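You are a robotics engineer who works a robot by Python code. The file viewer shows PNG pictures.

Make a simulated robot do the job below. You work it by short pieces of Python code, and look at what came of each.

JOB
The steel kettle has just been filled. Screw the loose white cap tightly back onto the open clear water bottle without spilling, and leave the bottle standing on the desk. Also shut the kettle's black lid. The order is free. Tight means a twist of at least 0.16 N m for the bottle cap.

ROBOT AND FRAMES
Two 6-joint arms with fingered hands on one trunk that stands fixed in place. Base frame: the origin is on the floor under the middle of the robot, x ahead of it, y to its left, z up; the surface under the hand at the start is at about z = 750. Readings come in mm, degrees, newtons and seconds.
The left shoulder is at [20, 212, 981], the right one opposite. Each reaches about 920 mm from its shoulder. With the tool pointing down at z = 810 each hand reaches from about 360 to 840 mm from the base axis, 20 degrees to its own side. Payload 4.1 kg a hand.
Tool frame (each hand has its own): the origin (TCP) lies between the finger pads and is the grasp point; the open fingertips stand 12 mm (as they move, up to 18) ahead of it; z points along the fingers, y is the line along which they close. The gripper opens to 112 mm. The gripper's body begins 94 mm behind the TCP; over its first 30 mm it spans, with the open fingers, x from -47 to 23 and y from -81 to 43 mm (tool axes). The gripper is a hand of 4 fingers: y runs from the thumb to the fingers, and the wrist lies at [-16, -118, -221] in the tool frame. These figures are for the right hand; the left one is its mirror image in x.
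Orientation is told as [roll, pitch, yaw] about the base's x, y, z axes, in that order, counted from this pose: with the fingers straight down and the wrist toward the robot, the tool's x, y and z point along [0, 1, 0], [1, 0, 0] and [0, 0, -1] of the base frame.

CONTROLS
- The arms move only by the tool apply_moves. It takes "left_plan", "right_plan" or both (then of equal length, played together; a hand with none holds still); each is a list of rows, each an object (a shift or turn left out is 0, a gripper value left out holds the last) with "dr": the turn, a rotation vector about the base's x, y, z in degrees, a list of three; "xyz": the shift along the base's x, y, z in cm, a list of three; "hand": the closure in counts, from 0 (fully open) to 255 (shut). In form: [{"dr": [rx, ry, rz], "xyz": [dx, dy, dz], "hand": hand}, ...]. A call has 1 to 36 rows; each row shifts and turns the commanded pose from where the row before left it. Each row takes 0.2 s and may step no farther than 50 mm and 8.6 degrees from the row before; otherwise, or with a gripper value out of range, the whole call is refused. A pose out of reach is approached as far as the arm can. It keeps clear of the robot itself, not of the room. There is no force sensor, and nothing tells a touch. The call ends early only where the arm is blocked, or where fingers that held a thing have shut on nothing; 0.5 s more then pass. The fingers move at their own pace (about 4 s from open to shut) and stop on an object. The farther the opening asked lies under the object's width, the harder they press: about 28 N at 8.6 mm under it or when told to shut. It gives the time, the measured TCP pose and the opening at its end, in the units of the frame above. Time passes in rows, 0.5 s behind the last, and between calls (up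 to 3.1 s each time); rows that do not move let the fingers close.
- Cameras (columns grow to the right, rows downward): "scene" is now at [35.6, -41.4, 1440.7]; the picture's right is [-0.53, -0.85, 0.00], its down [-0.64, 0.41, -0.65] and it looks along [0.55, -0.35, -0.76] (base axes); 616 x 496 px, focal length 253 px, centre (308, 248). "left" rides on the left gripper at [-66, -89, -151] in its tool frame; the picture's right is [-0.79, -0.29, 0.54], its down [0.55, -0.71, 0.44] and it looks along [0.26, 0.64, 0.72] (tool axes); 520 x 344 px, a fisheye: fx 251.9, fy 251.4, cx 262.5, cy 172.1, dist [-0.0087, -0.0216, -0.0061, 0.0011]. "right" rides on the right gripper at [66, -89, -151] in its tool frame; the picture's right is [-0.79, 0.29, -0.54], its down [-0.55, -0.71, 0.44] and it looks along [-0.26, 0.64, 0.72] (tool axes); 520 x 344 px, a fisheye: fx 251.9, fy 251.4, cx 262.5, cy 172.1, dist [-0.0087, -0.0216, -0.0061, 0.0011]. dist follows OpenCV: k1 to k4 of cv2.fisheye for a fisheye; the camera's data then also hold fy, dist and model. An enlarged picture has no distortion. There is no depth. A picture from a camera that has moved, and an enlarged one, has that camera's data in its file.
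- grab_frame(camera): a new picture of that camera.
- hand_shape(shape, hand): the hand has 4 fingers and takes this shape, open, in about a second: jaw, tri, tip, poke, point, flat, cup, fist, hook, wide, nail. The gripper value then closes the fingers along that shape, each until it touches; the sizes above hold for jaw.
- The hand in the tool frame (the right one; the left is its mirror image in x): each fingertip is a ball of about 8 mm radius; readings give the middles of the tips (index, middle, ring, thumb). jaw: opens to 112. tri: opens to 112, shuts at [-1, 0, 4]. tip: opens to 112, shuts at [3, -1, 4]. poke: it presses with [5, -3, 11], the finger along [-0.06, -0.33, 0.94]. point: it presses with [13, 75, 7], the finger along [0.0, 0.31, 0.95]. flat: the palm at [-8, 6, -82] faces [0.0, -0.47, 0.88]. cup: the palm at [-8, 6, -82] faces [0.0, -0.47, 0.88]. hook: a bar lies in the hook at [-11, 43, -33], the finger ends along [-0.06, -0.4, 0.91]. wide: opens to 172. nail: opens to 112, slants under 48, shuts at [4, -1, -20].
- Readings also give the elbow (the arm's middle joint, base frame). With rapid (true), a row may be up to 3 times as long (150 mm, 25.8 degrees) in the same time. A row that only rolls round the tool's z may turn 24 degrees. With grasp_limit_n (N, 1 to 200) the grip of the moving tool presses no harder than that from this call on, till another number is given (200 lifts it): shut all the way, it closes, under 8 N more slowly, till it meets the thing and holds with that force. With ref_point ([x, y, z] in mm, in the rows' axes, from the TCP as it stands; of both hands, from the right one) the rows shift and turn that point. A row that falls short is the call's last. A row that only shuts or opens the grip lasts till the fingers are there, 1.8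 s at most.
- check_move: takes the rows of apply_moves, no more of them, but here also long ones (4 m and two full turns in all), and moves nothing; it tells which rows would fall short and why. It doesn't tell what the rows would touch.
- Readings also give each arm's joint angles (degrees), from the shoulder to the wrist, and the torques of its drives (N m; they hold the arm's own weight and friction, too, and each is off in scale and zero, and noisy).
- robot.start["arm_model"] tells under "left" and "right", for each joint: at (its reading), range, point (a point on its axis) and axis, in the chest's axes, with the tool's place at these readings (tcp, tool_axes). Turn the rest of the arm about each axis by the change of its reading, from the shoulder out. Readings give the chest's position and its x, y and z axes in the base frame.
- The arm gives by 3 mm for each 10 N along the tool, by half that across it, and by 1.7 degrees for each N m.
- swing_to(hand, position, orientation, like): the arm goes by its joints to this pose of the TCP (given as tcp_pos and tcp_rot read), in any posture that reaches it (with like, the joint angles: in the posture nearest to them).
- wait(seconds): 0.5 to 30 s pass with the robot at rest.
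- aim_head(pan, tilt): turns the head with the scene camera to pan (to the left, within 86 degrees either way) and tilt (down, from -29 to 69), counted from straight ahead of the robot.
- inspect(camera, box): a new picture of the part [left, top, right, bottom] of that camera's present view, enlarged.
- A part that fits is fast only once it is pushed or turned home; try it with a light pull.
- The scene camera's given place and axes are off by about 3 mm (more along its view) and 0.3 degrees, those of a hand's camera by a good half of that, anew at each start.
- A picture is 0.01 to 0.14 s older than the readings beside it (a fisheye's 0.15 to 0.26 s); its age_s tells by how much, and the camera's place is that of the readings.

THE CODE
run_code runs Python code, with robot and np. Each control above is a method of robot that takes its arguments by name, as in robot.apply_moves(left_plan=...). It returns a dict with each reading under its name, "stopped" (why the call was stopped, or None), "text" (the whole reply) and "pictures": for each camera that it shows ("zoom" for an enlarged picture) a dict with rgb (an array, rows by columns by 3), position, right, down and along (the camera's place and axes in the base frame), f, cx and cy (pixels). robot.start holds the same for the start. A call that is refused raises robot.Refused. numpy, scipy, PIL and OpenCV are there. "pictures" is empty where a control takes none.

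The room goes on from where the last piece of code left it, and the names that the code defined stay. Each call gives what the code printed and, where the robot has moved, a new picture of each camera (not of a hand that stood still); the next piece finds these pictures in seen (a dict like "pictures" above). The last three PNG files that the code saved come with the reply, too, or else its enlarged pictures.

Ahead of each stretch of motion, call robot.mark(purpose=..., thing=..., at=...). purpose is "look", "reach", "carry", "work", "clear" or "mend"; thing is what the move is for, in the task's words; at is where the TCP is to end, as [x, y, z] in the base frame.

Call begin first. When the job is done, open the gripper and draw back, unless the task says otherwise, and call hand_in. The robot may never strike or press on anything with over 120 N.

Request:
begin()

```text
The code runs in /workdir/runs/start0.
time: 0.0
left_tcp_pos: [390.8, -37.3, 1193.4]
left_tcp_rot: [0.0, 0.0, -30.5]
left_grip_width: 111.6
left_shape: jaw
left_fingertips: [[-11.9, 63.2, 3.8], [10.9, 63.9, 3.8], [34.0, 64.1, -0.2], [0.5, -63.6, 1.9]]
left_joint angles: [-56.0, 14.1, 0.0, 89.9, -29.2, 60.0, 31.1]
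left_joint torques: [-3.26, -7.86, -0.5, -7.67, -1.42, -0.88, 0.04]
left_elbow: [90.2, 235.8, 1346.0]
right_tcp_pos: [380.6, -433.3, 1203.1]
right_tcp_rot: [0.2, -0.1, -30.4]
right_grip_width: 111.8
right_shape: jaw
right_fingertips: [[11.9, 62.9, 3.2], [-10.8, 64.2, 4.3], [-33.8, 64.0, 0.6], [-0.5, -64.5, 1.5]]
right_joint angles: [-7.5, -9.6, 0.0, 94.4, -42.3, 67.5, 38.8]
right_joint torques: [-2.47, -4.98, -0.46, -6.05, -1.29, -0.81, 0.12]
right_elbow: [-9.3, -344.0, 1329.3]
chest position: [-0.3, 0.4, 980.6]
chest axes: [[1.0, 0.0, 0.0], [0.0, 1.0, 0.0], [0.0, 0.0, 1.0]]
head pan, tilt: [-32.3, 49.3]
at 0 s; pictures: scene, right, left
```

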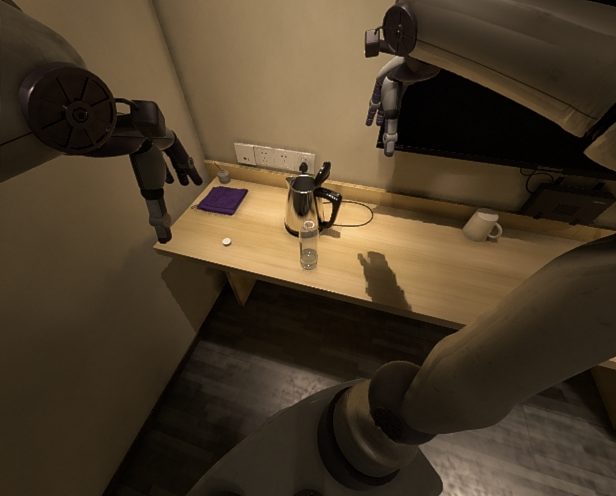

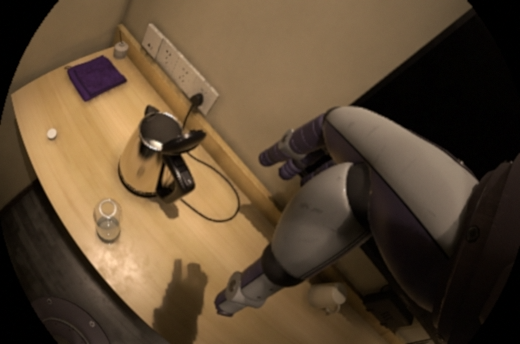

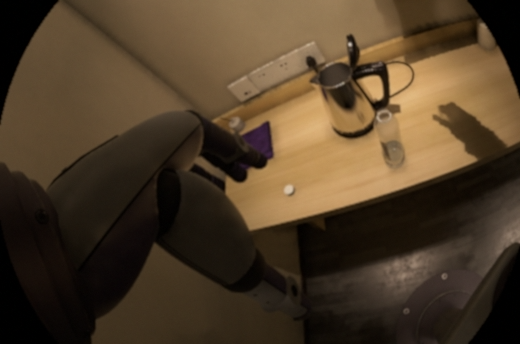

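```python
import json
print(robot.start.keys())
print(json.dumps(robot.start['arm_model'], default=lambda o: np.asarray(o).tolist()))
for k,p in robot.start['pictures'].items():
    print(k, {a:(b if a!='rgb' else b.shape) for a,b in p.items()})
z1=robot.inspect(camera='scene', box=[265,150,365,280])
z2=robot.inspect(camera='scene', box=[190,215,270,275])
z3=robot.inspect(camera='scene', box=[280,210,340,280])
for z in (z1,z2,z3):
    print({a:(b if a!='rgb' else b.shape) for a,b in z['pictures']['zoom'].items()})
print(z1['text'])
```

```text
dict_keys(['stopped', 'text', 'time', 'left_tcp_pos', 'left_tcp_rot', 'left_grip_width', 'left_shape', 'left_fingertips', 'left_joint angles', 'left_joint torques', 'left_elbow', 'right_tcp_pos', 'right_tcp_rot', 'right_grip_width', 'right_shape', 'right_fingertips', 'right_joint angles', 'right_joint torques', 'right_elbow', 'chest position', 'chest axes', 'head pan, tilt', 'pictures', 'arm_model'])
{"left": {"at": [-56.02, 14.15, 0.0, 89.91, -29.19, 60.05, 31.1], "range": [[-129.0, 129.0], [-84.0, 118.0], [0.0, 0.0], [2.0, 147.0], [-164.0, 164.0], [-115.0, 115.0], [-172.0, 172.0]], "point": [[20.0, 156.6, -151.4], [20.0, 211.9, 0.0], [35.3, 227.8, 109.5], [90.5, 234.3, 366.6], [144.2, 164.2, 406.5], [297.2, 37.1, 435.1], [333.4, 15.7, 379.1]], "axis": [[0.0, 0.3429, 0.9394], [0.8292, 0.525, -0.1917], [0.0, 0.0, 0.0], [0.8292, 0.525, -0.1917], [-0.5422, 0.8389, -0.0477], [0.7901, 0.5283, 0.3108], [-0.5184, 0.3055, 0.7987]], "slides": [false, false, false, false, false, false, false], "tcp": [390.6, -37.2, 213.7], "tool_axes": [[0.5076, 0.8616, -0.0001], [0.8616, -0.5076, -0.0001], [-0.0001, 0.0, -1.0]]}, "right": {"at": [-7.5, -9.56, 0.0, 94.38, -42.35, 67.54, 38.77], "range": [[-129.0, 129.0], [-84.0, 118.0], [0.0, 0.0], [2.0, 147.0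], [-164.0, 164.0], [-115.0, 115.0], [-172.0, 172.0]], "point": [[20.0, -156.6, -151.4], [20.0, -211.9, 0.0], [1.6, -252.0, 102.6], [-5.8, -343.0, 349.3], [79.7, -347.7, 394.8], [270.5, -388.2, 443.0], [306.9, -409.5, 387.2]], "axis": [[0.0, 0.3429, -0.9394], [-0.1306, 0.9313, 0.34], [0.0, 0.0, 0.0], [-0.1306, 0.9313, 0.34], [0.9874, 0.0912, 0.1295], [-0.0362, 0.9258, -0.3762], [0.5197, -0.3041, -0.7984]], "slides": [false, false, false, false, false, false, false], "tcp": [381.0, -433.6, 221.7], "tool_axes": [[0.5064, 0.8623, 0.0012], [0.8623, -0.5064, 0.0004], [0.001, 0.0008, -1.0]]}}
scene {'position': array([  35.6,  -41.4, 1440.7]), 'right': array([-0.534 , -0.8455,  0.    ]), 'down': array([-0.6412,  0.405 , -0.6518]), 'along': array([ 0.5511, -0.3481, -0.7584]), 'f': 253.2, 'cx': 308.0, 'cy': 248.0, 'age_s': 0.029, 'rgb': (496, 616, 3)}
right {'position': array([ 338.4, -332.2, 1352.6]), 'right': array([-0.1558, -0.8296,  0.5361]), 'down': array([-0.8918, -0.1152, -0.4374]), 'along': array([ 0.4246, -0.5463, -0.722 ]), 'f': 251.9, 'cx': 262.5, 'cy': 172.1, 'fy': 251.4, 'dist': array([-0.0087, -0.0216, -0.0061,  0.0011]), 'model': 'fisheye', 'age_s': 0.207, 'rgb': (344, 520, 3)}
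left {'position': array([ 280.7,  -48. , 1345.1]), 'right': array([-0.6493, -0.5379, -0.5377]), 'down': array([-0.3317,  0.8365, -0.4363]), 'along': array([ 0.6844, -0.105 , -0.7215]), 'f': 251.9, 'cx': 262.5, 'cy': 172.1, 'fy': 251.4, 'dist': array([-0.0087, -0.0216, -0.0061,  0.0011]), 'model': 'fisheye', 'age_s': 0.244, 'rgb': (344, 520, 3)}
{'position': array([  35.6,  -41.4, 1440.7]), 'right': array([-0.534 , -0.8455,  0.    ]), 'down': array([-0.6412,  0.405 , -0.6518]), 'along': array([ 0.5511, -0.3481, -0.7584]), 'f': 966.0, 'cx': 281.3, 'cy': 373.9, 'age_s': 0.029, 'rgb': (496, 616, 3)}
{'position': array([  35.6,  -41.4, 1440.7]), 'right': array([-0.534 , -0.8455,  0.    ]), 'down': array([-0.6412,  0.405 , -0.6518]), 'along': array([ 0.5511, -0.3481, -0.7584]), 'f': 1949.5, 'cx': 908.6, 'cy': 271.1, 'age_s': 0.029, 'rgb': (496, 616, 3)}
{'position': array([  35.6,  -41.4, 1440.7]), 'right': array([-0.534 , -0.8455,  0.    ]), 'down': array([-0.6412,  0.405 , -0.6518]), 'along': array([ 0.5511, -0.3481, -0.7584]), 'f': 1794.0, 'cx': 293.8, 'cy': 269.3, 'age_s': 0.029, 'rgb': (496, 616, 3)}
3.82 times; it has an f, cx and cy of its own
at 0 s; pictures: 002_zoom.png, 003_zoom.png, 004_zoom.png
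```

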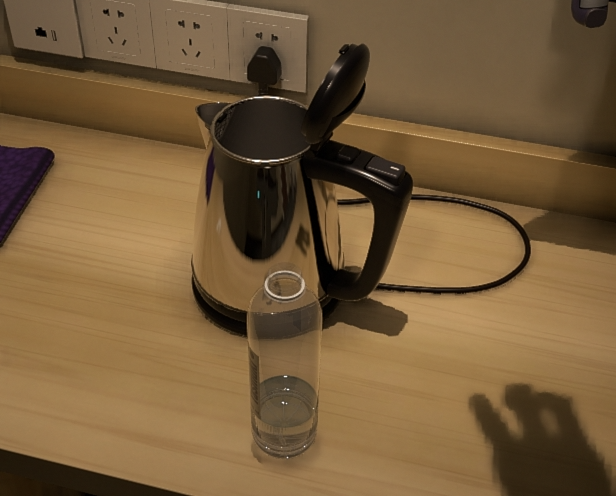

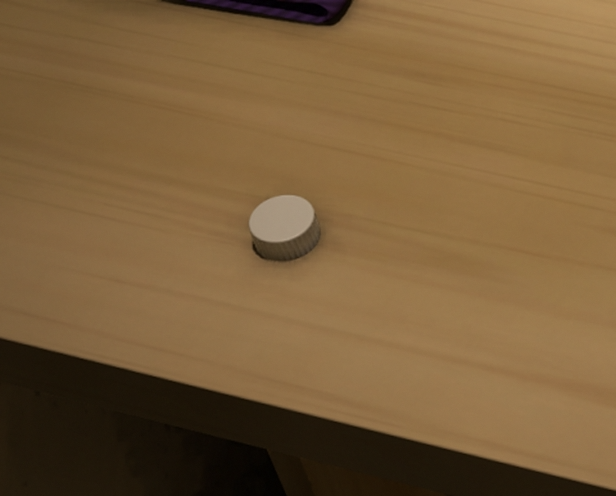

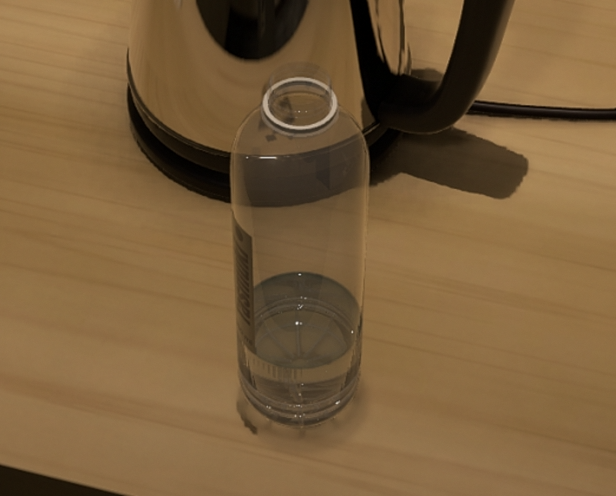

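```python
from PIL import Image, ImageDraw
import cv2
def cam(p): return {a:b for a,b in p.items() if a!='rgb'}
def ray(p,u,v):
    if p.get('model')=='fisheye':
        K=np.array([[p['f'],0,p['cx']],[0,p['fy'],p['cy']],[0,0,1]])
        x,y=cv2.fisheye.undistortPoints(np.array([[[u,v]]],float),K,np.array(p['dist'],float))[0,0]
    else:
        x=(u-p['cx'])/p['f']; y=(v-p['cy'])/p.get('fy',p['f'])
    d=np.array(p['right'])*x+np.array(p['down'])*y+np.array(p['along'])
    return np.array(p['position'],float), d/np.linalg.norm(d)
def proj(p,X):
    X=np.atleast_2d(np.array(X,float))-np.array(p['position'])
    c=np.stack([X@np.array(p['right']),X@np.array(p['down']),X@np.array(p['along'])],1)
    if p.get('model')=='fisheye':
        r=np.hypot(c[:,0],c[:,1]); th=np.arctan2(r,c[:,2]); k=p['dist']
        td=th*(1+k[0]*th**2+k[1]*th**4+k[2]*th**6+k[3]*th**8)
        return np.stack([p['cx']+p['f']*td*c[:,0]/r,p['cy']+p['fy']*td*c[:,1]/r],1)
    return np.stack([p['cx']+p['f']*c[:,0]/c[:,2],p['cy']+p.get('fy',p['f'])*c[:,1]/c[:,2]],1)
def onz(p,u,v,z):
    o,d=ray(p,u,v); return o+d*(z-o[2])/d[2]
def tri(obs):
    A=np.zeros((3,3));b=np.zeros(3);R=[]
    for p,u,v in obs:
        o,d=ray(p,u,v);M=np.eye(3)-np.outer(d,d);A+=M;b+=M@o;R.append((o,M))
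    X=np.linalg.solve(A,b)
    return X,[round(float(np.linalg.norm(M@(X-o))),1) for o,M in R]
np.set_printoptions(precision=2,suppress=True)
def zoom(c,box):
    return robot.inspect(camera=c,box=box)['pictures']['zoom']
S1,S2,S3=[z['pictures']['zoom'] for z in (z1,z2,z3)]
R1=zoom('right',[70,185,150,255])
L1=zoom('left',[350,100,430,175])
L2=zoom('left',[260,165,320,215])
for z in (R1,L1,L2): print(cam(z), z['rgb'].shape)
```

```text
{'position': array([ 338.4, -332.2, 1352.6]), 'right': array([-0.16, -0.83,  0.54]), 'down': array([-0.89, -0.12, -0.44]), 'along': array([ 0.42, -0.55, -0.72]), 'f': 925.0, 'cx': 964.7, 'cy': 26.2, 'age_s': 0.207} (520, 520, 3)
{'position': array([ 280.7,  -48. , 1345.1]), 'right': array([-0.65, -0.54, -0.54]), 'down': array([-0.33,  0.84, -0.44]), 'along': array([ 0.68, -0.1 , -0.72]), 'f': 1121.7, 'cx': -407.2, 'cy': 452.1, 'age_s': 0.244} (520, 520, 3)
{'position': array([ 280.7,  -48. , 1345.1]), 'right': array([-0.65, -0.54, -0.54]), 'down': array([-0.33,  0.84, -0.44]), 'along': array([ 0.68, -0.1 , -0.72]), 'f': 1939.8, 'cx': 41.8, 'cy': 117.5, 'age_s': 0.244} (520, 520, 3)
at 0 s; pictures: 005_zoom.png, 006_zoom.png, 007_zoom.png
```

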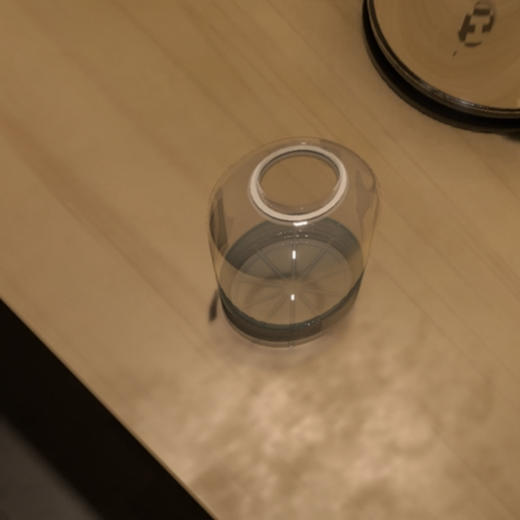

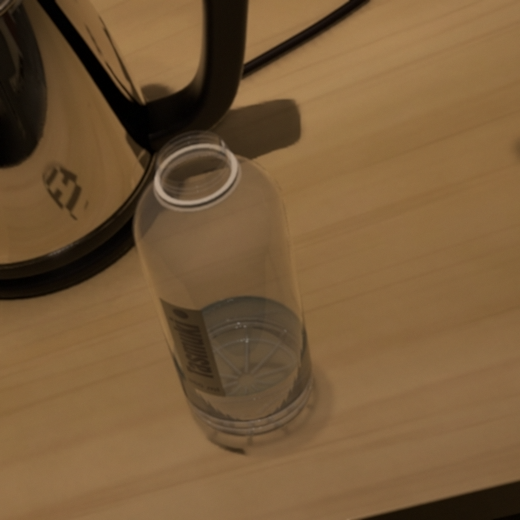

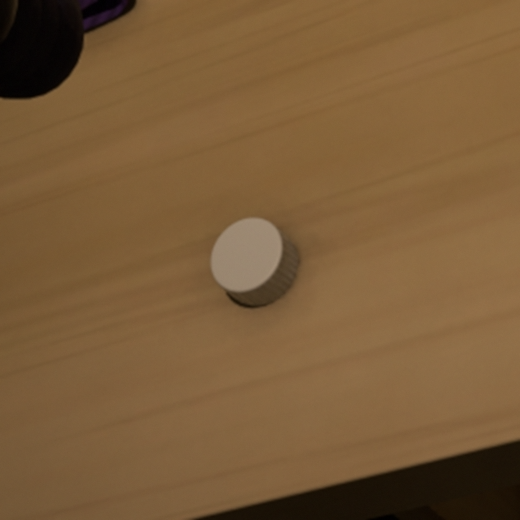

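```python
R2=zoom('right',[30,115,75,155])
R3=zoom('right',[110,90,230,220])
L3=zoom('left',[295,25,410,145])
print(tri([(S3,300,104),(R1,299,184),(L1,197,176)]))
print(tri([(S2,282,218),(L2,246.5,255)]))
```

```text
(array([ 472.06, -320.79,  937.04]), [1.7, 1.5, 3.1])
(array([ 690.18, -118.75,  785.74]), [0.1, 0.1])
at 0 s; pictures: 008_zoom.png, 009_zoom.png, 010_zoom.png
```

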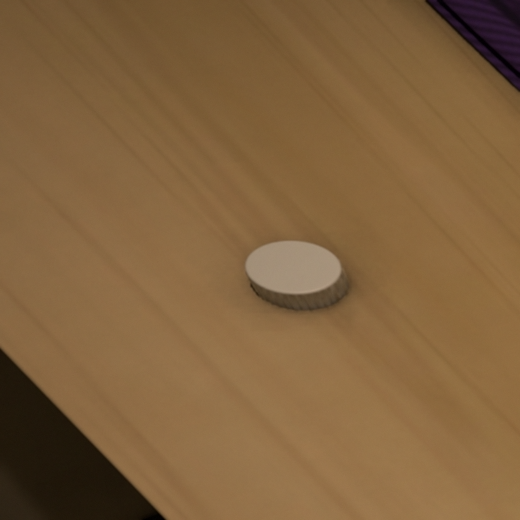

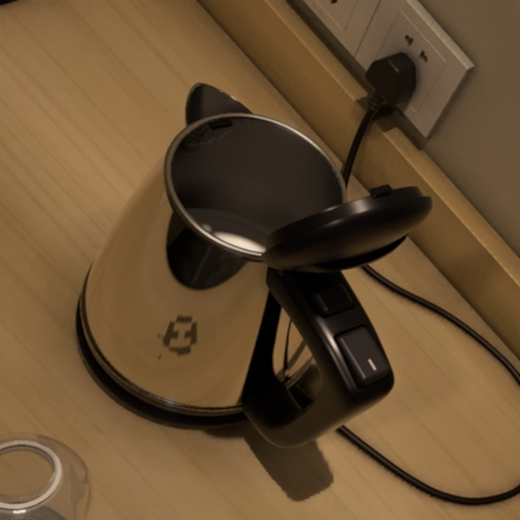

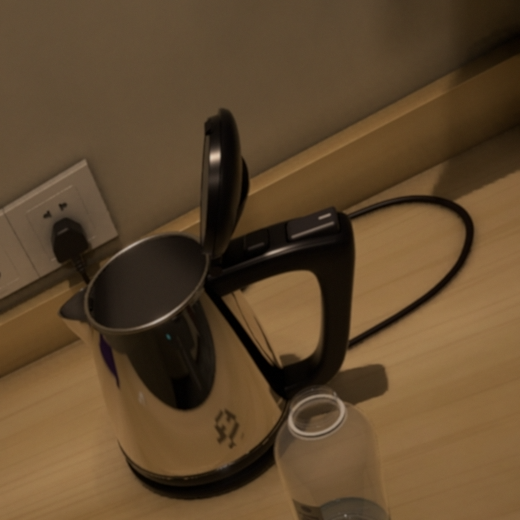

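```python
print('cap top',tri([(S2,282,218),(L2,246.5,255),(R2,293.5,267)]))
print('cap top SR',tri([(S2,282,218),(R2,293.5,267)]))
print('cap top LR',tri([(L2,246.5,255),(R2,293.5,267)]))
print('ring SR',tri([(S3,300,104),(R1,299,184)]),'LR',tri([(R1,299,184),(L1,197,176)]))
print('bottom',tri([(S3,298,362),(R1,292,285),(L1,246,378)]))
print('kettle rim',tri([(S1,263,129),(R3,256,186),(L3,147,284)]))
print('lid tip',tri([(S1,346,49),(R3,381,190),(L3,210,125)]))
print('switch',tri([(S1,396,170),(R3,372,365),(L3,324,216)]))
print('spout',tri([(S1,197,106),(R3,197,84),(L3,60,312)]))
S0=robot.start['pictures']['scene'];R0=robot.start['pictures']['right'];L0=robot.start['pictures']['left']
for uv in [(154,247),(300,284),(460,325),(213,182),(380,207),(560,235)]:
    print(uv,onz(S0,*uv,750))
for k,p in dict(S0=S0,R0=R0,L0=L0).items():
    Image.fromarray(p['rgb']).resize((p['rgb'].shape[1]*2,p['rgb'].shape[0]*2),Image.LANCZOS).save(k+'.png')
```

```text
cap top (array([ 712.42, -121.91,  761.41]), [1.5, 3.6, 2.1])
cap top SR (array([ 715.31, -121.58,  760.71]), [0.1, 0.1])
cap top LR (array([ 713.13, -121.96,  759.12]), [2.8, 2.8])
ring SR (array([ 473.47, -321.15,  937.82]), [0.2, 0.2]) LR (array([ 472.54, -321.58,  933.53]), [2.1, 2.1])
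bottom (array([ 472.44, -320.24,  768.77]), [1.3, 2.3, 3.5])
kettle rim (array([ 640.14, -407.45,  941.27]), [3.5, 1.7, 4.2])
lid tip (array([ 580.92, -445.31, 1036.88]), [1.3, 1.4, 2.7])
switch (array([ 537.44, -471.5 ,  939.6 ]), [0.8, 1.4, 2.0])
spout (array([ 702.02, -375.16,  941.32]), [2.5, 1.3, 3.5])
(154, 247) [838.33 108.97 750.  ]
(300, 284) [ 422.56 -255.49  750.  ]
(460, 325) [  61.26 -570.28  750.  ]
(213, 182) [1113.72 -201.53  750.  ]
(380, 207) [ 567.84 -733.42  750.  ]
(560, 235) [   85.67 -1194.63   750.  ]
at 0 s; pictures: S0.png, R0.png, L0.png
```

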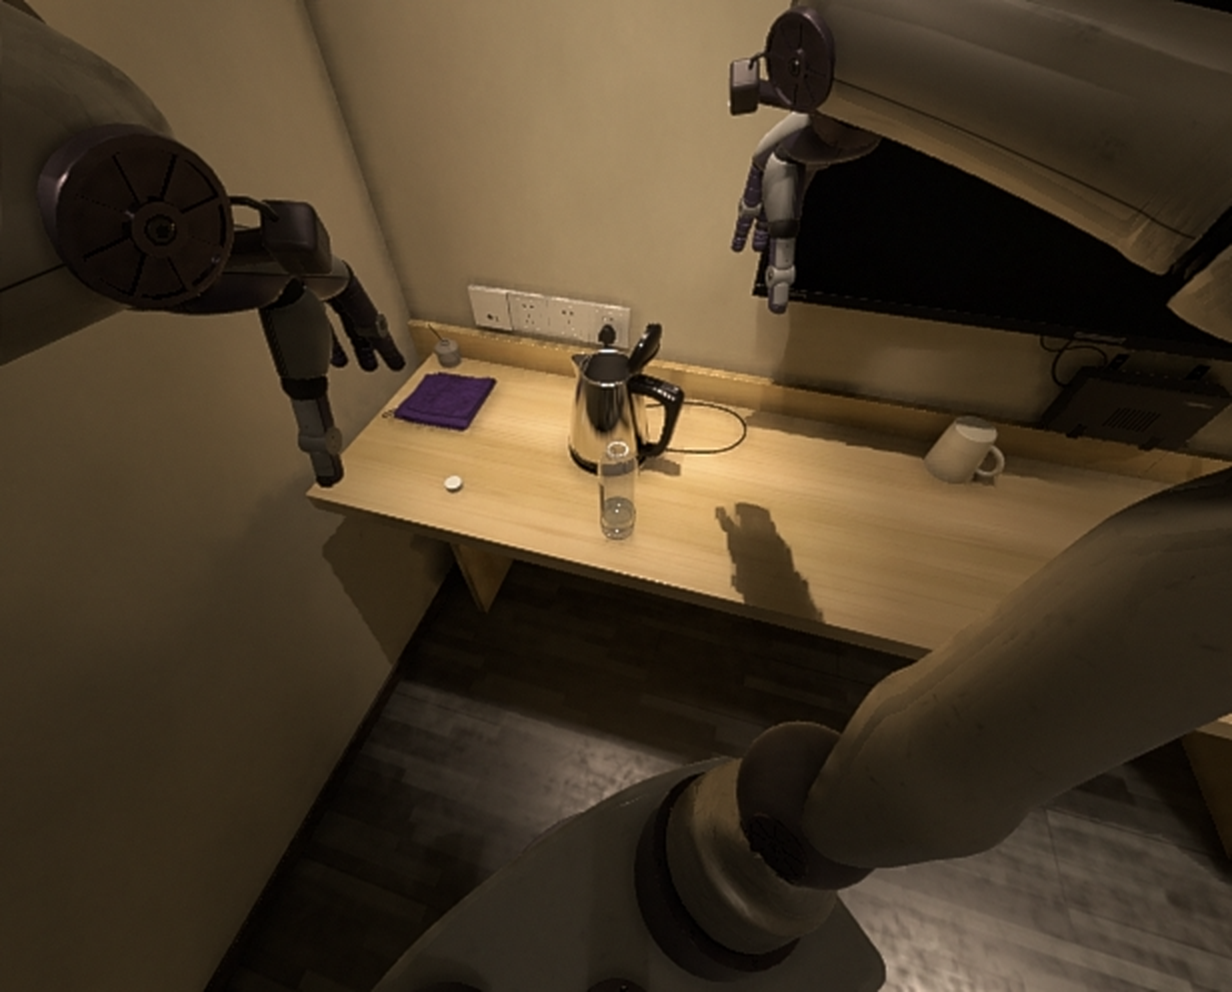

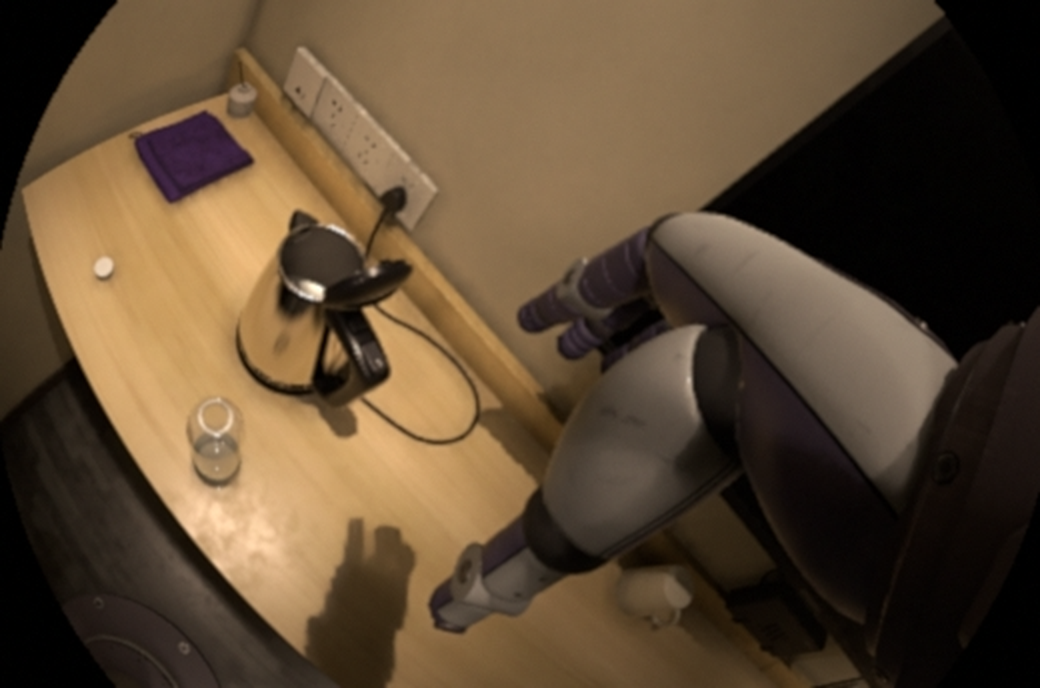

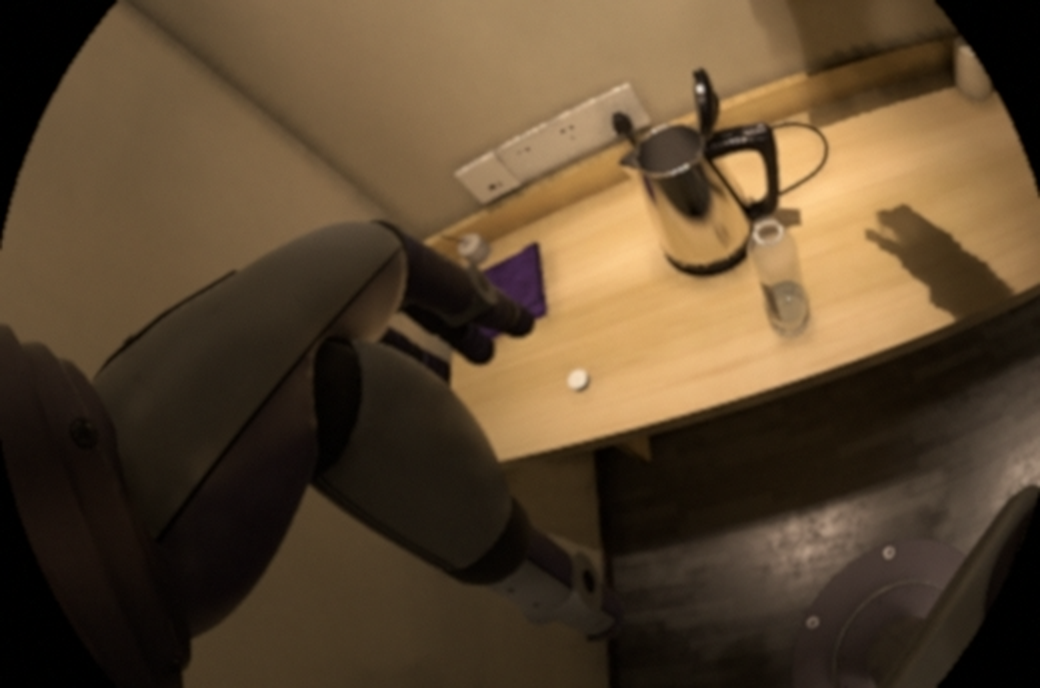

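```python
from scipy.spatial.transform import Rotation as Rot, Slerp
from scipy.optimize import least_squares
AM=robot.start['arm_model']; CH=np.array(robot.start['chest position'],float)
R00=np.array([[0,1,0],[1,0,0],[0,0,-1]],float).T
def rpy2R(r): return Rot.from_euler('xyz',r,degrees=True).as_matrix()@R00
def R2rpy(R): return Rot.from_matrix(R@R00.T).as_euler('xyz',degrees=True)
def fk(h,q,pts=False):
    m=AM[h]; R=np.eye(3); t=np.zeros(3); P=[]
    for i in range(7):
        p=np.array(m['point'][i],float); a=np.array(m['axis'][i],float)
        P.append(R@p+t+CH)
        if np.linalg.norm(a)<.5: continue
        Ri=Rot.from_rotvec(a/np.linalg.norm(a)*np.radians(q[i]-m['at'][i])).as_matrix()
        t=t+R@(p-Ri@p); R=R@Ri
    pos=R@np.array(m['tcp'])+t+CH; Rt=R@np.array(m['tool_axes']).T
    return (pos,Rt,np.array(P)) if pts else (pos,Rt)
IDX=[0,1,3,4,5,6]
def ik(h,pos,R,q0):
    rg=np.array(AM[h]['range'],float)[IDX]
    def f(x):
        q=np.zeros(7);q[IDX]=x;p,Rt=fk(h,q)
        return np.r_[p-pos,Rot.from_matrix(Rt@R.T).as_rotvec()*300]
    s=least_squares(f,np.clip(np.array(q0,float)[IDX],rg[:,0]+.01,rg[:,1]-.01),bounds=(rg[:,0],rg[:,1]),xtol=1e-6,ftol=1e-6)
    q=np.zeros(7);q[IDX]=s.x
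    return q,float(np.linalg.norm(s.fun))
for h in ('left','right'):
    print(h,fk(h,AM[h]['at'])[0],R2rpy(fk(h,AM[h]['at'])[1]))
    for sgn in (1,-1):
        q=np.array(AM[h]['at'])
        for yaw in np.arange(-30,-30+sgn*200,sgn*15):
            q,e=ik(h,np.array([473,-321,952.]),rpy2R([0,0,yaw]),q)
            print(yaw,q.round(0),round(e,1),fk(h,q,1)[2][3].round(0))
            if e>3: break
```

```text
left [ 390.3  -36.8 1194.3] [ -0.     0.01 -30.5 ]
-30 [-59.  62.   0.  68. -43.  41.  54.] 0.0 [ 200.  -16. 1215.]
-15 [-61.  65.   0.  63. -47.  51.  70.] 0.0 [ 193.  -34. 1202.]
0 [-62.  71.   0.  52. -47.  64.  80.] 0.0 [ 188.  -61. 1173.]
15 [-64.  85.   0.  22. -45.  85.  81.] 2.2 [ 185. -104. 1092.]
30 [-64.  86.   0.  22. -46.  91.  95.] 24.2 [ 181. -108. 1088.]
-30 [-59.  62.   0.  68. -43.  41.  54.] 0.0 [ 200.  -16. 1215.]
-45 [-57.  61.   0.  66. -29.  36.  28.] 0.0 [ 210.   -7. 1216.]
-60 [-54.  63.   0.  57. -11.  39.  -2.] 0.0 [ 223.   -6. 1206.]
-75 [-52.  67.   0.  45.   3.  50. -27.] 0.0 [ 240.  -12. 1182.]
-90 [-50.  76.   0.  21.  12.  70. -43.] 0.0 [ 260.  -35. 1126.]
-105 [-48.  81.   0.   9.  17.  82. -57.] 19.1 [ 269.  -42. 1095.]
right [ 380.7 -433.2 1202.3] [  0.07  -0.02 -30.42]
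-30 [ -1.   9.   0. 133. -90.  34. 103.] 0.0 [ 111. -335. 1322.]
-15 [  5.   7.   0. 133. -93.  22.  89.] 0.0 [  99. -343. 1322.]
0 [  7.   6.   0. 131. -79.  12.  61.] 0.0 [  97. -346. 1321.]
15 [  4.   9.   0. 119. -19.  17.  -9.] 0.0 [ 111. -341. 1319.]
30 [  7.  12.   0. 108.   8.  30. -49.] 0.0 [ 130. -346. 1312.]
45 [ 10.  15.   0.  99.  17.  43. -69.] 0.0 [ 151. -352. 1301.]
60 [ 11.  20.   0.  91.  19.  56. -83.] 0.0 [ 176. -356. 1288.]
75 [ 11.  24.   0.  83.  19.  68. -94.] 0.0 [ 202. -357. 1273.]
90 [  10.   29.    0.   75.   17.   80. -104.] 0.0 [ 228. -353. 1257.]
105 [   9.   34.    0.   68.   14.   90. -114.] 0.0 [ 253. -345. 1241.]
120 [   7.   38.    0.   62.   10.  100. -124.] 0.0 [ 275. -333. 1226.]
135 [   4.   41.    0.   57.    6.  107. -134.] 0.0 [ 292. -319. 1214.]
150 [   2.   44.    0.   56.   -0.  112. -146.] 0.0 [ 302. -303. 1208.]
165 [  -1.   44.    0.   58.   -7.  114. -158.] 0.0 [ 306. -288. 1208.]
-30 [ -1.   9.   0. 133. -90.  34. 103.] 0.0 [ 111. -335. 1322.]
-45 [ -6.  12.   0. 131. -83.  46. 113.] 0.0 [ 130. -323. 1320.]
-60 [-10.  15.   0. 127. -74.  57. 122.] 0.0 [ 152. -309. 1317.]
-75 [-13.  20.   0. 121. -66.  66. 130.] 0.0 [ 176. -294. 1310.]
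-90 [-14.  24.   0. 113. -58.  75. 137.] 0.0 [ 200. -280. 1301.]
-105 [-14.  29.   0. 105. -50.  83. 144.] 0.0 [ 223. -270. 1289.]
-120 [-13.  33.   0.  96. -43.  90. 152.] 0.0 [ 245. -263. 1274.]
-135 [-11.  36.   0.  87. -36.  98. 160.] 0.0 [ 265. -261. 1259.]
-150 [ -9.  40.   0.  78. -29. 104. 169.] 0.0 [ 282. -262. 1242.]
-165 [ -5.  45.   0.  63. -23. 113. 172.] 26.5 [ 306. -270. 1214.]
at 0 s; pictures: none, as the robot has not moved
```

```python
def circ(c,r,n=72,u=(1,0,0),v=(0,1,0)):
    a=np.linspace(0,2*np.pi,n,endpoint=False)
    return np.array(c,float)+r*(np.outer(np.cos(a),u)+np.outer(np.sin(a),v))
def overlay(p,sets,box=None,s=2,gain=1.0):
    im=Image.fromarray(np.clip(p['rgb']*gain,0,255).astype(np.uint8))
    if box is None: box=(0,0,im.size[0],im.size[1])
    im=im.crop(box).resize(((box[2]-box[0])*s,(box[3]-box[1])*s),Image.BICUBIC); d=ImageDraw.Draw(im)
    cols=['red','lime','cyan','yellow','magenta','orange']
    for i,X in enumerate(sets):
        for u,v in proj(p,X):
            x=(u-box[0]+.5)*s;y=(v-box[1]+.5)*s
            d.ellipse([x-1,y-1,x+1,y+1],fill=cols[i%6])
    return im
def hcat(ims,name):
    W=sum(i.size[0] for i in ims);H=max(i.size[1] for i in ims);o=Image.new('RGB',(W,H));x=0
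    for i in ims:o.paste(i,(x,0));x+=i.size[0]
    o.save(name)
ims=[]
for p,uv in ((S2,(282,218)),(L2,(246.5,255)),(R2,(293.5,267))):
    c=onz(p,*uv,763); print(c)
    ims.append(overlay(p,[circ(c,15,36),circ(c-[0,0,14],15.3,36)],(int(uv[0])-60,int(uv[1])-50,int(uv[0])+65,int(uv[1])+65),4,1.4))
hcat(ims,'a.png')
ims=[]
for p,uv,b in ((S3,(300,104),(200,40,400,450)),(L1,(197,176),(110,100,350,470)),(R1,(299,184),(180,110,410,380))):
    c=onz(p,*uv,937); print(c)
    f=lambda z,r:circ([c[0],c[1],z],r,36)
    ims.append(overlay(p,[f(937,15),f(950,13),f(910,29),f(850,29),f(800,29),f(755,27)],b,2,1.5))
hcat(ims,'b.png')
```

```text
[ 712.89 -121.35  763.  ]
[ 706.84 -121.71  763.  ]
[ 713.95 -122.32  763.  ]
[ 474.38 -321.5   937.  ]
[ 468.69 -319.23  937.  ]
[ 473.57 -321.27  937.  ]
at 0 s; pictures: a.png, b.png
```

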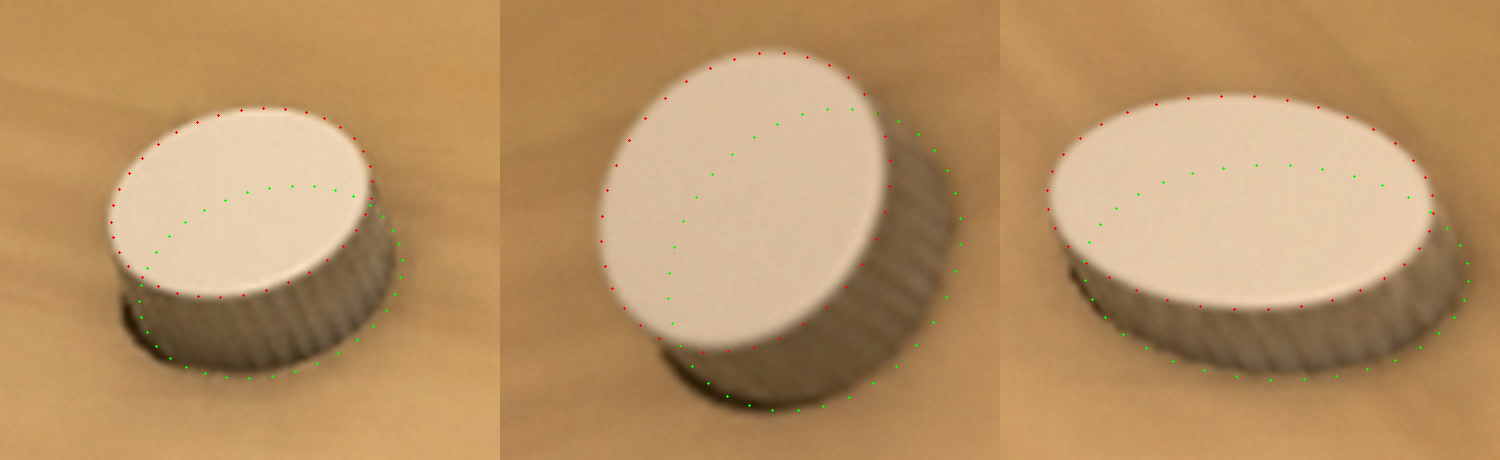

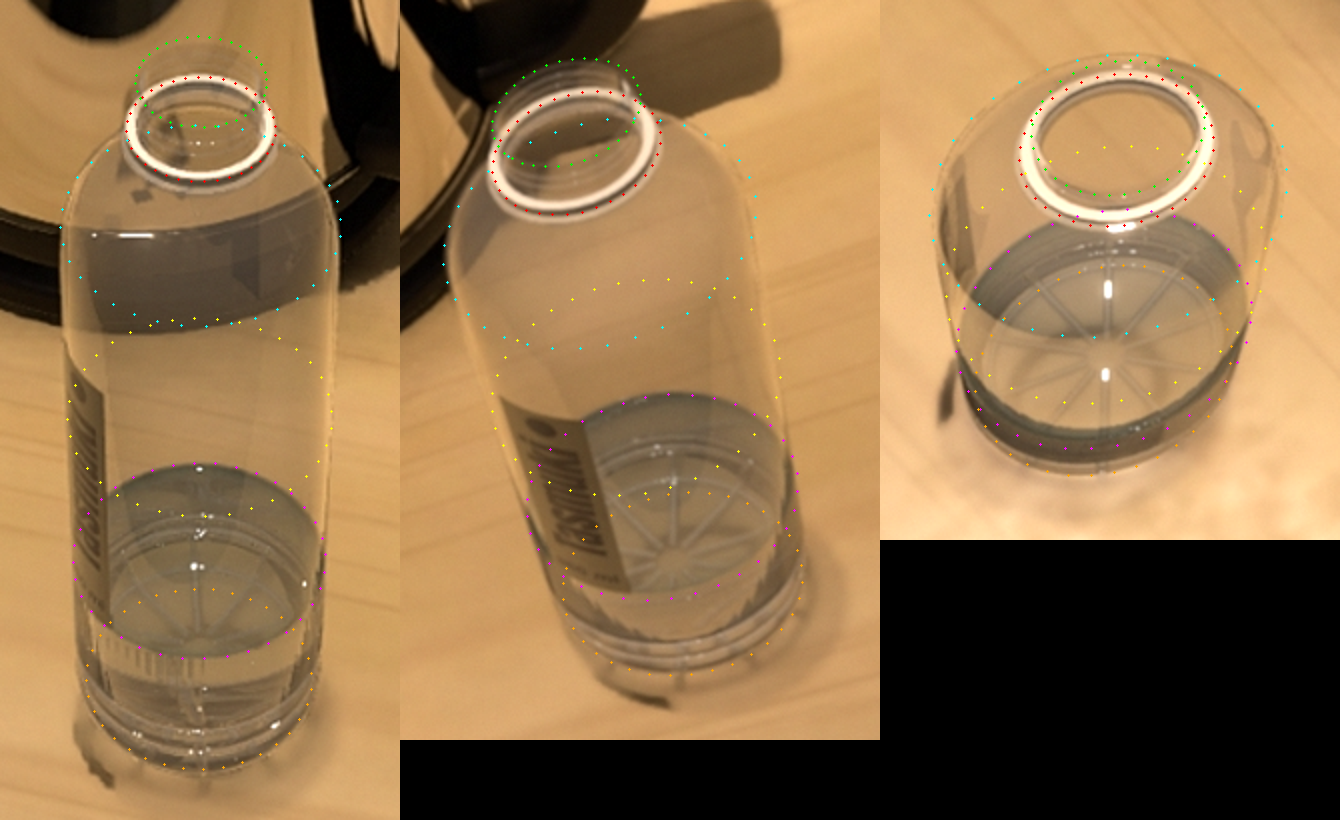

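```python
def Rside(az,tilt):
    a,t=np.radians([az,tilt]); z=np.array([np.cos(a)*np.cos(t),np.sin(a)*np.cos(t),-np.sin(t)])
    y=np.array([-np.sin(a),np.cos(a),0]); return np.stack([np.cross(y,z),y,z],1)
def follow(h,q,p0,R0_,p1,R1_,n=12):
    rv=Rot.from_matrix(R1_@R0_.T).as_rotvec(); out=[]
    for s in np.linspace(0,1,n+1)[1:]:
        q,e=ik(h,p0+(p1-p0)*s,Rot.from_rotvec(rv*s).as_matrix()@R0_,q); out.append((q,e))
    return out
pL0=np.array(robot.start['left_tcp_pos']);RL0=rpy2R(robot.start['left_tcp_rot'])
pR0=np.array(robot.start['right_tcp_pos']);RR0=rpy2R(robot.start['right_tcp_rot'])
for tilt in (0,15):
  for az in (-110,-95,-80,-65,-50,-35):
    o=follow('left',AM['left']['at'],pL0,RL0,np.array([473,-321,850.]),Rside(az,tilt))
    q,e=o[-1];P=fk('left',q,1)[2]
    print(tilt,az,q.round(0),round(max(x[1] for x in o),1),'elbow',P[3].round(0),'wrist',P[5].round(0))
for yaw in (-30,-15,0,15,30,45,60,75,90):
    o=follow('right',AM['right']['at'],pR0,RR0,np.array([714,-122,763.]),rpy2R([0,0,yaw]))
    q,e=o[-1];P=fk('right',q,1)[2]
    print(yaw,q.round(0),round(max(x[1] for x in o),1),'minq5',min(abs(x[0][5]) for x in o).round(0),'elbow',P[3].round(0),'wrist',P[5].round(0))
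```

```text
0 -110 [-23.  80.   0.  76. 122.  57. -75.] 0.0 elbow [ 362.   83. 1058.] wrist [437. -73. 833.]
0 -95 [-42.  78.   0. 102. -15. -74.  79.] 0.0 elbow [ 298.   -6. 1102.] wrist [375. -90. 834.]
0 -80 [ -42.   74.    0.   68. -100.    3.  172.] 241.7 elbow [ 292.    5. 1132.] wrist [ 471. -216. 1044.]
0 -65 [-60. 118.   0.   2. -91.  49. 172.] 227.2 elbow [ 178. -112.  880.] wrist [ 325. -368.  917.]
0 -50 [-65. 118.   0.   2. -90.  68. 172.] 202.0 elbow [ 153. -123.  883.] wrist [ 279. -390.  922.]
0 -35 [-67. 118.   0.   2. -89.  80. 172.] 171.2 elbow [ 142. -128.  885.] wrist [ 258. -399.  925.]
15 -110 [-26.  73.   0.  80. 119.  42. -78.] 0.0 elbow [ 348.   85. 1107.] wrist [436. -76. 891.]
15 -95 [-44.  71.   0. 104.  -9. -57.  69.] 11.8 elbow [ 281.    5. 1149.] wrist [374. -93. 891.]
15 -80 [ -46.   67.    0.   81. -105.   13.  172.] 184.1 elbow [ 269.   12. 1175.] wrist [ 419. -218. 1061.]
15 -65 [-55.  72.   0.  74. -90.  36. 172.] 187.4 elbow [ 228.  -43. 1157.] wrist [ 364. -287. 1055.]
15 -50 [-65. 118.   0.   2. -85.  69. 172.] 166.3 elbow [ 149. -125.  883.] wrist [ 276. -391.  922.]
15 -35 [-67. 118.   0.   2. -83.  81. 172.] 141.7 elbow [ 139. -129.  885.] wrist [ 259. -399.  925.]
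-30 [-13.  65.   0.  79. -84.  42. 107.] 0.0 minq5 40.0 elbow [ 363. -180. 1126.] wrist [603. -77. 984.]
-15 [ -9.  62.   0.  84. -93.  31. 101.] 0.0 minq5 31.0 elbow [ 360. -208. 1136.] wrist [ 596. -107.  984.]
0 [ -6.  60.   0.  86. -98.  20.  91.] 0.0 minq5 20.0 elbow [ 358. -231. 1138.] wrist [ 596. -139.  984.]
15 [ -5.  60.   0.  84. -83.  10.  63.] 0.0 minq5 10.0 elbow [ 358. -238. 1137.] wrist [ 604. -169.  984.]
30 [ -7.  63.   0.  65. -10.  21. -20.] 0.0 minq5 9.0 elbow [ 365. -216. 1124.] wrist [ 620. -195.  984.]
45 [ -5.  67.   0.  50.   8.  37. -50.] 0.0 minq5 16.0 elbow [ 375. -218. 1096.] wrist [ 642. -217.  984.]
60 [ -4.  75.   0.  29.  13.  58. -65.] 0.0 minq5 23.0 elbow [ 388. -209. 1044.] wrist [ 669. -233.  984.]
75 [ -3.  83.   0.   9.  15.  75. -76.] 16.9 minq5 29.0 elbow [ 393. -195.  994.] wrist [ 677. -239.  984.]
90 [ -3.  83.   0.   9.  16.  82. -88.] 40.8 minq5 34.0 elbow [ 393. -194.  995.] wrist [ 677. -238.  985.]
at 0 s; pictures: none, as the robot has not moved
```

```python
SK=zoom('scene',[278,152,358,216]); RK=zoom('right',[132,98,216,200]); LK=zoom('left',[308,28,394,100])
def br(p,g=2.2,s=1):
    a=(255*(p['rgb']/255.)**(1/g)).astype(np.uint8); im=Image.fromarray(a)
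    return im.resize((im.size[0]*s,im.size[1]*s),Image.BICUBIC)
br(SK,1.8,2).save('a.png');br(RK,1.8,2).save('b.png');br(LK,1.8,2).save('c.png')
```

```text
at 0 s; pictures: a.png, b.png, c.png
```

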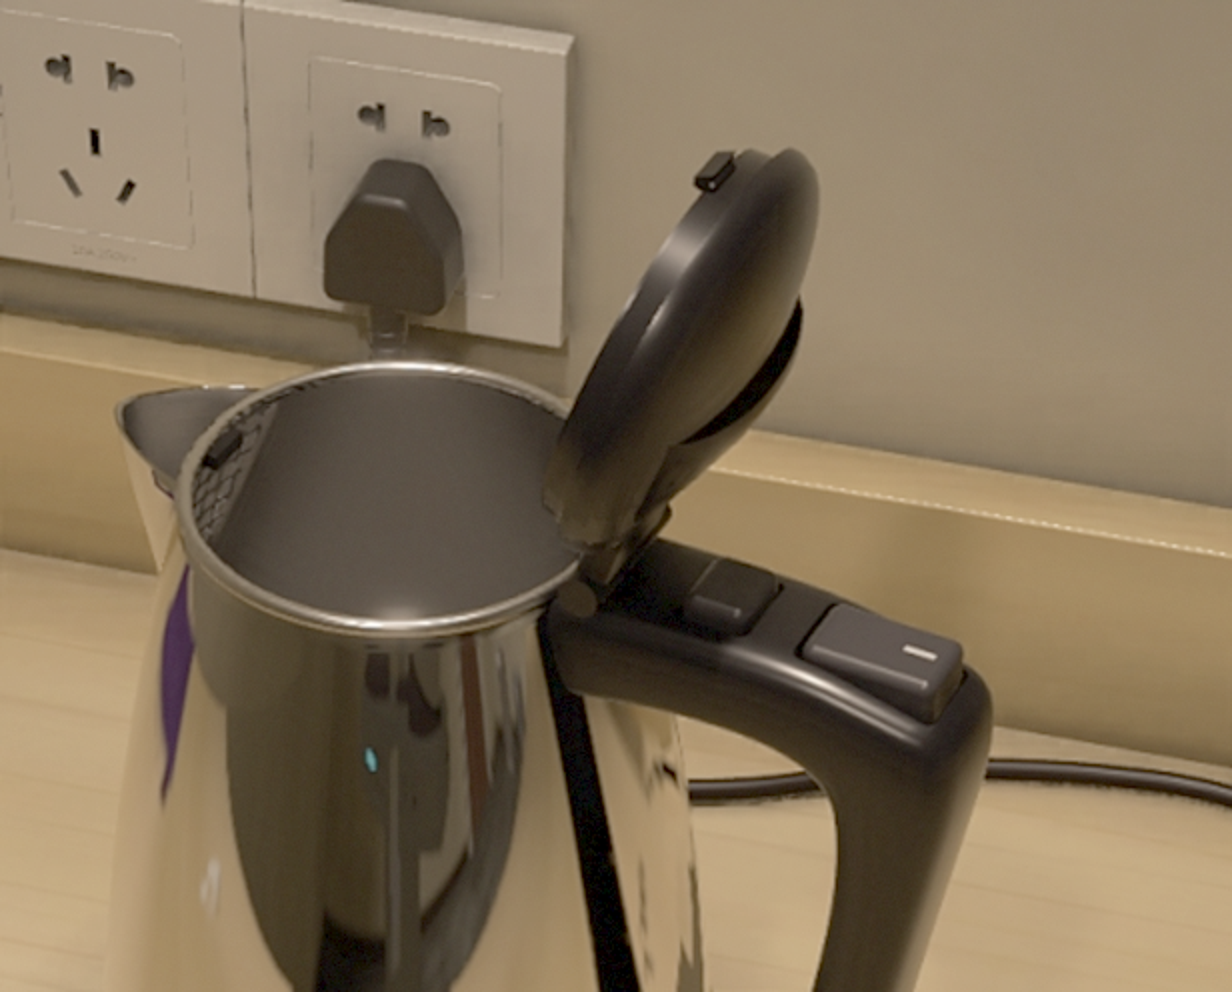

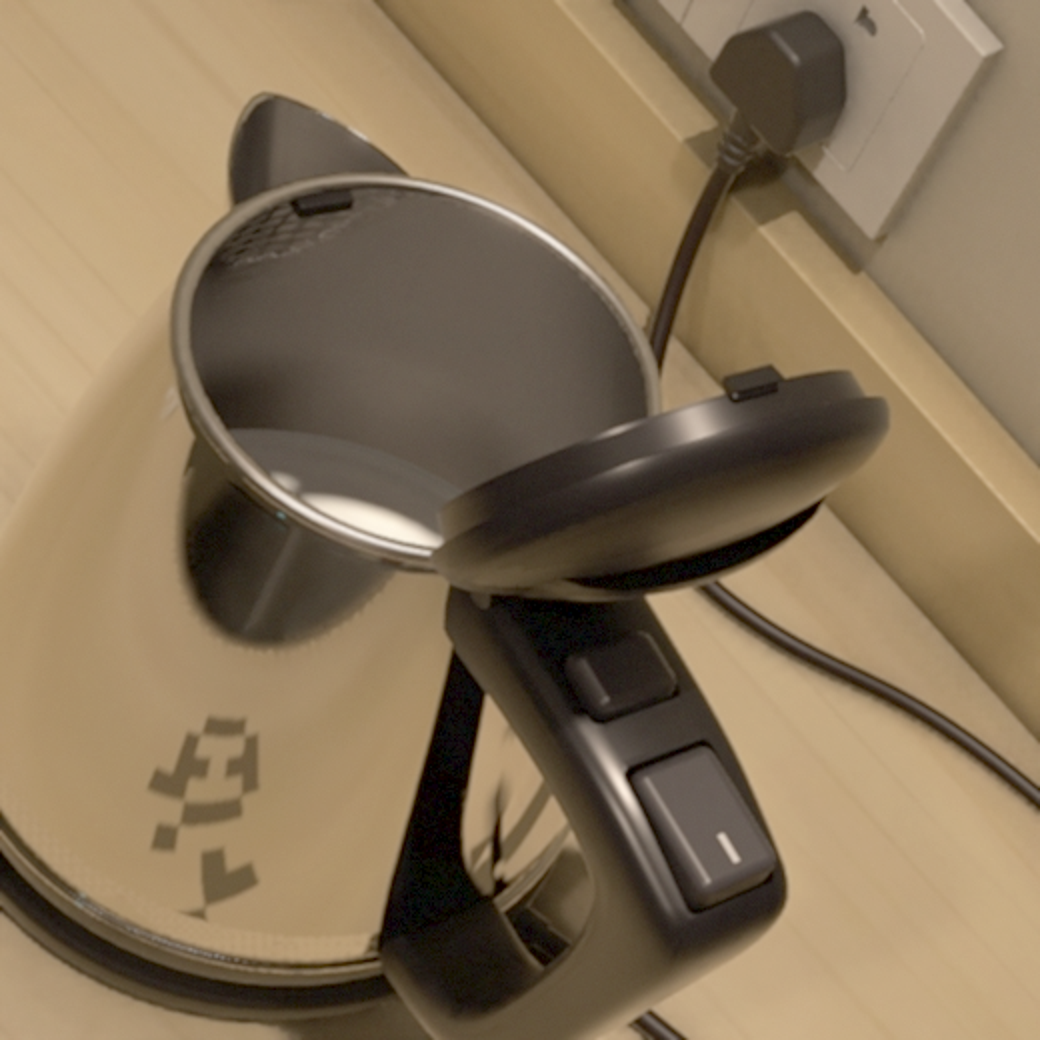

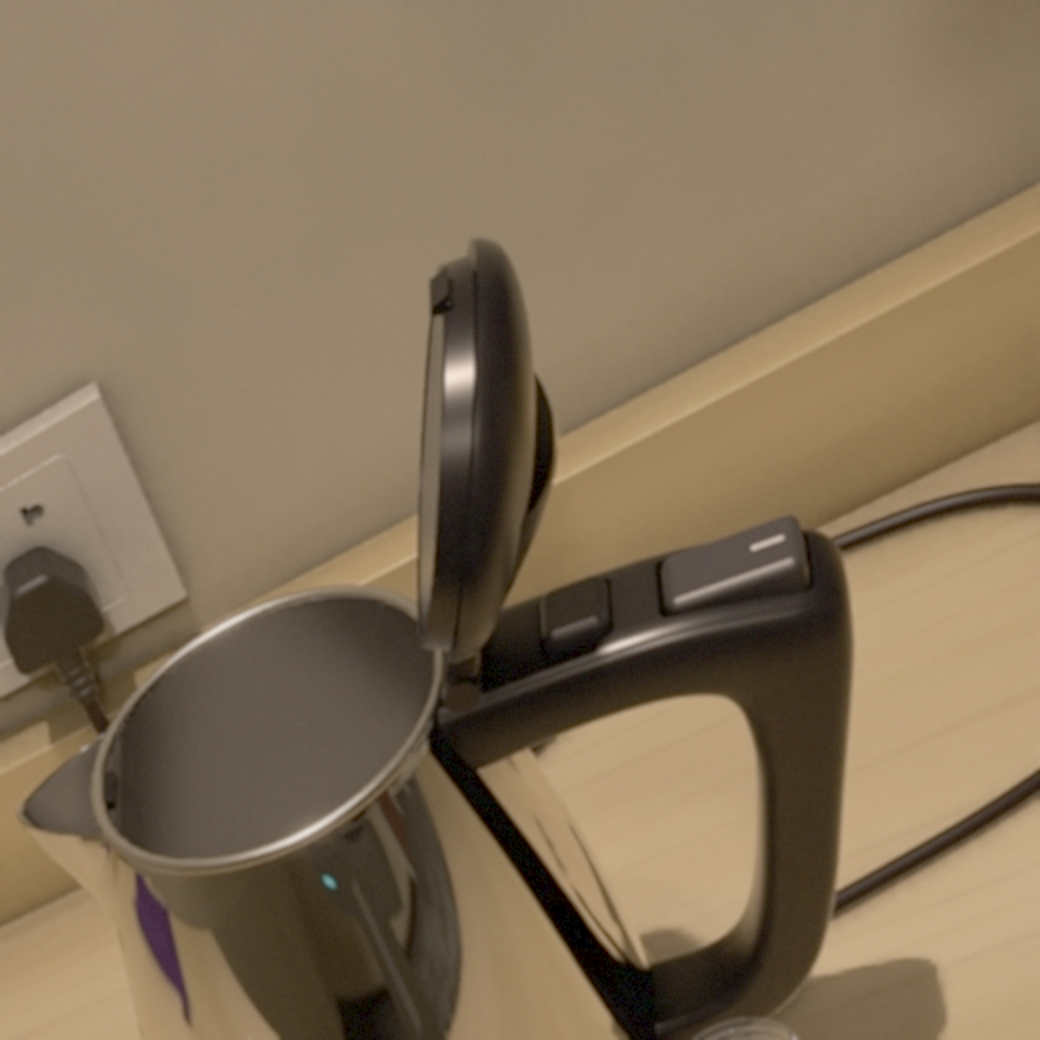

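```python
def T(s,r,l=None):
    o=[(SK,s[0]/2,s[1]/2),(RK,r[0]/2,r[1]/2)]
    a=tri(o); b=tri(o+[(LK,l[0]/2,l[1]/2)]) if l else None
    return a,b
pts=dict(latch=T((715,168),(753,380),(440,290)),catch=T((222,448),(323,203),(113,790)),spout=T((116,410),(266,95),(22,817)),
 mark=T((920,653),(728,848),(767,543)),btn=T((735,588),(625,668),(573,605)),hinge=T((577,599),(481,598),(462,692)),sock=T((574,37),(1003,47),(93,385)))
for k,v in pts.items(): print(k,v)
d=pts['spout'][0][0]-pts['mark'][0][0]; print(np.degrees(np.arctan2(d[1],d[0])))
# rim fit
rimS=[(183,500),(215,430),(300,380),(400,366),(500,380),(550,401),(200,555),(280,608),(400,630),(500,612),(560,578)]
rimR=[(180,330),(205,255),(280,197),(370,181),(470,205),(560,255),(630,330),(652,390),(205,425),(270,497),(350,540),(420,558)]
def f(x):
    r=[]
    for p,L in ((SK,rimS),(RK,rimR)):
        for u,v in L: r.append(np.linalg.norm(onz(p,u/2,v/2,x[2])[:2]-x[:2])-x[3])
    return r
s=least_squares(f,[640,-407,941,47]);print(s.x,np.std(s.fun))
KC=s.x[:3].copy()
```

```text
latch ((array([ 582.71, -445.08, 1037.69]), [0.7, 0.7]), (array([ 582.33, -445.24, 1036.25]), [1.9, 0.9, 2.6]))
catch ((array([ 684.87, -389.69,  935.44]), [1.0, 1.0]), (array([ 681.87, -389.15,  935.99]), [2.4, 1.4, 3.4]))
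spout ((array([ 711.33, -377.48,  934.49]), [0.9, 0.9]), (array([ 706.96, -376.8 ,  936.15]), [2.6, 1.6, 3.5]))
mark ((array([ 538.01, -470.6 ,  942.05]), [0.1, 0.1]), (array([ 537.1 , -470.49,  941.  ]), [1.4, 1.3, 2.7]))
btn ((array([ 576.15, -450.43,  942.53]), [0.1, 0.1]), (array([ 574.89, -450.15,  942.04]), [1.1, 1.4, 2.5]))
hinge ((array([ 589.35, -421.27,  942.24]), [1.5, 1.5]), (array([ 588.43, -421.07,  942.17]), [2.1, 1.2, 1.5]))
sock ((array([ 799.62, -558.97,  928.83]), [1.3, 1.3]), (array([ 800.93, -560.02,  925.92]), [2.7, 0.9, 3.0]))
28.247441663513943
[ 642.7  -410.2   941.69   46.82] 1.1381353199327584
at 0 s; pictures: none, as the robot has not moved
```

```python
az=np.radians(28.6); e_s=np.array([np.cos(az),np.sin(az),0]); e_t=np.array([-np.sin(az),np.cos(az),0]); e_z=np.array([0,0,1.])
KC=np.array([643.,-412.,941.])
for k,v in pts.items():
    X=v[0][0]-KC; print(k,round(X@e_s,1),round(X@e_t,1),round(X[2],1))
HG=KC-51*e_s+1.5*e_z
def lidpt(X,ang):
    return (Rot.from_rotvec(-e_t*np.radians(ang)).apply(np.atleast_2d(X)-HG))+HG
ang=106
print(lidpt(KC+45*e_s-5*e_z,ang))
sets=[circ(KC,47,60),lidpt(circ(KC+[0,0,3],48,60),ang),lidpt(circ(KC+[0,0,11],34,50),ang),lidpt(circ(KC+[0,0,19],17,40),ang),np.array([HG+e_t*t for t in range(-18,19,3)])]
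hcat([overlay(SK,sets,(50,50,520,400),2,2.5)],'a.png');hcat([overlay(RK,sets,(60,40,480,400),2,2.5),overlay(LK,sets,(0,90,400,470),2,2.5)],'b.png')
```

```text
latch -68.8 -0.2 96.7
catch 47.4 -0.5 -5.6
spout 76.5 -2.4 -6.5
mark -120.2 -1.2 1.1
btn -77.1 -1.7 1.5
hinge -51.5 17.5 1.2
sock 67.2 -204.0 -12.2
[[ 580.48 -446.09 1036.57]]
at 0 s; pictures: a.png, b.png
```

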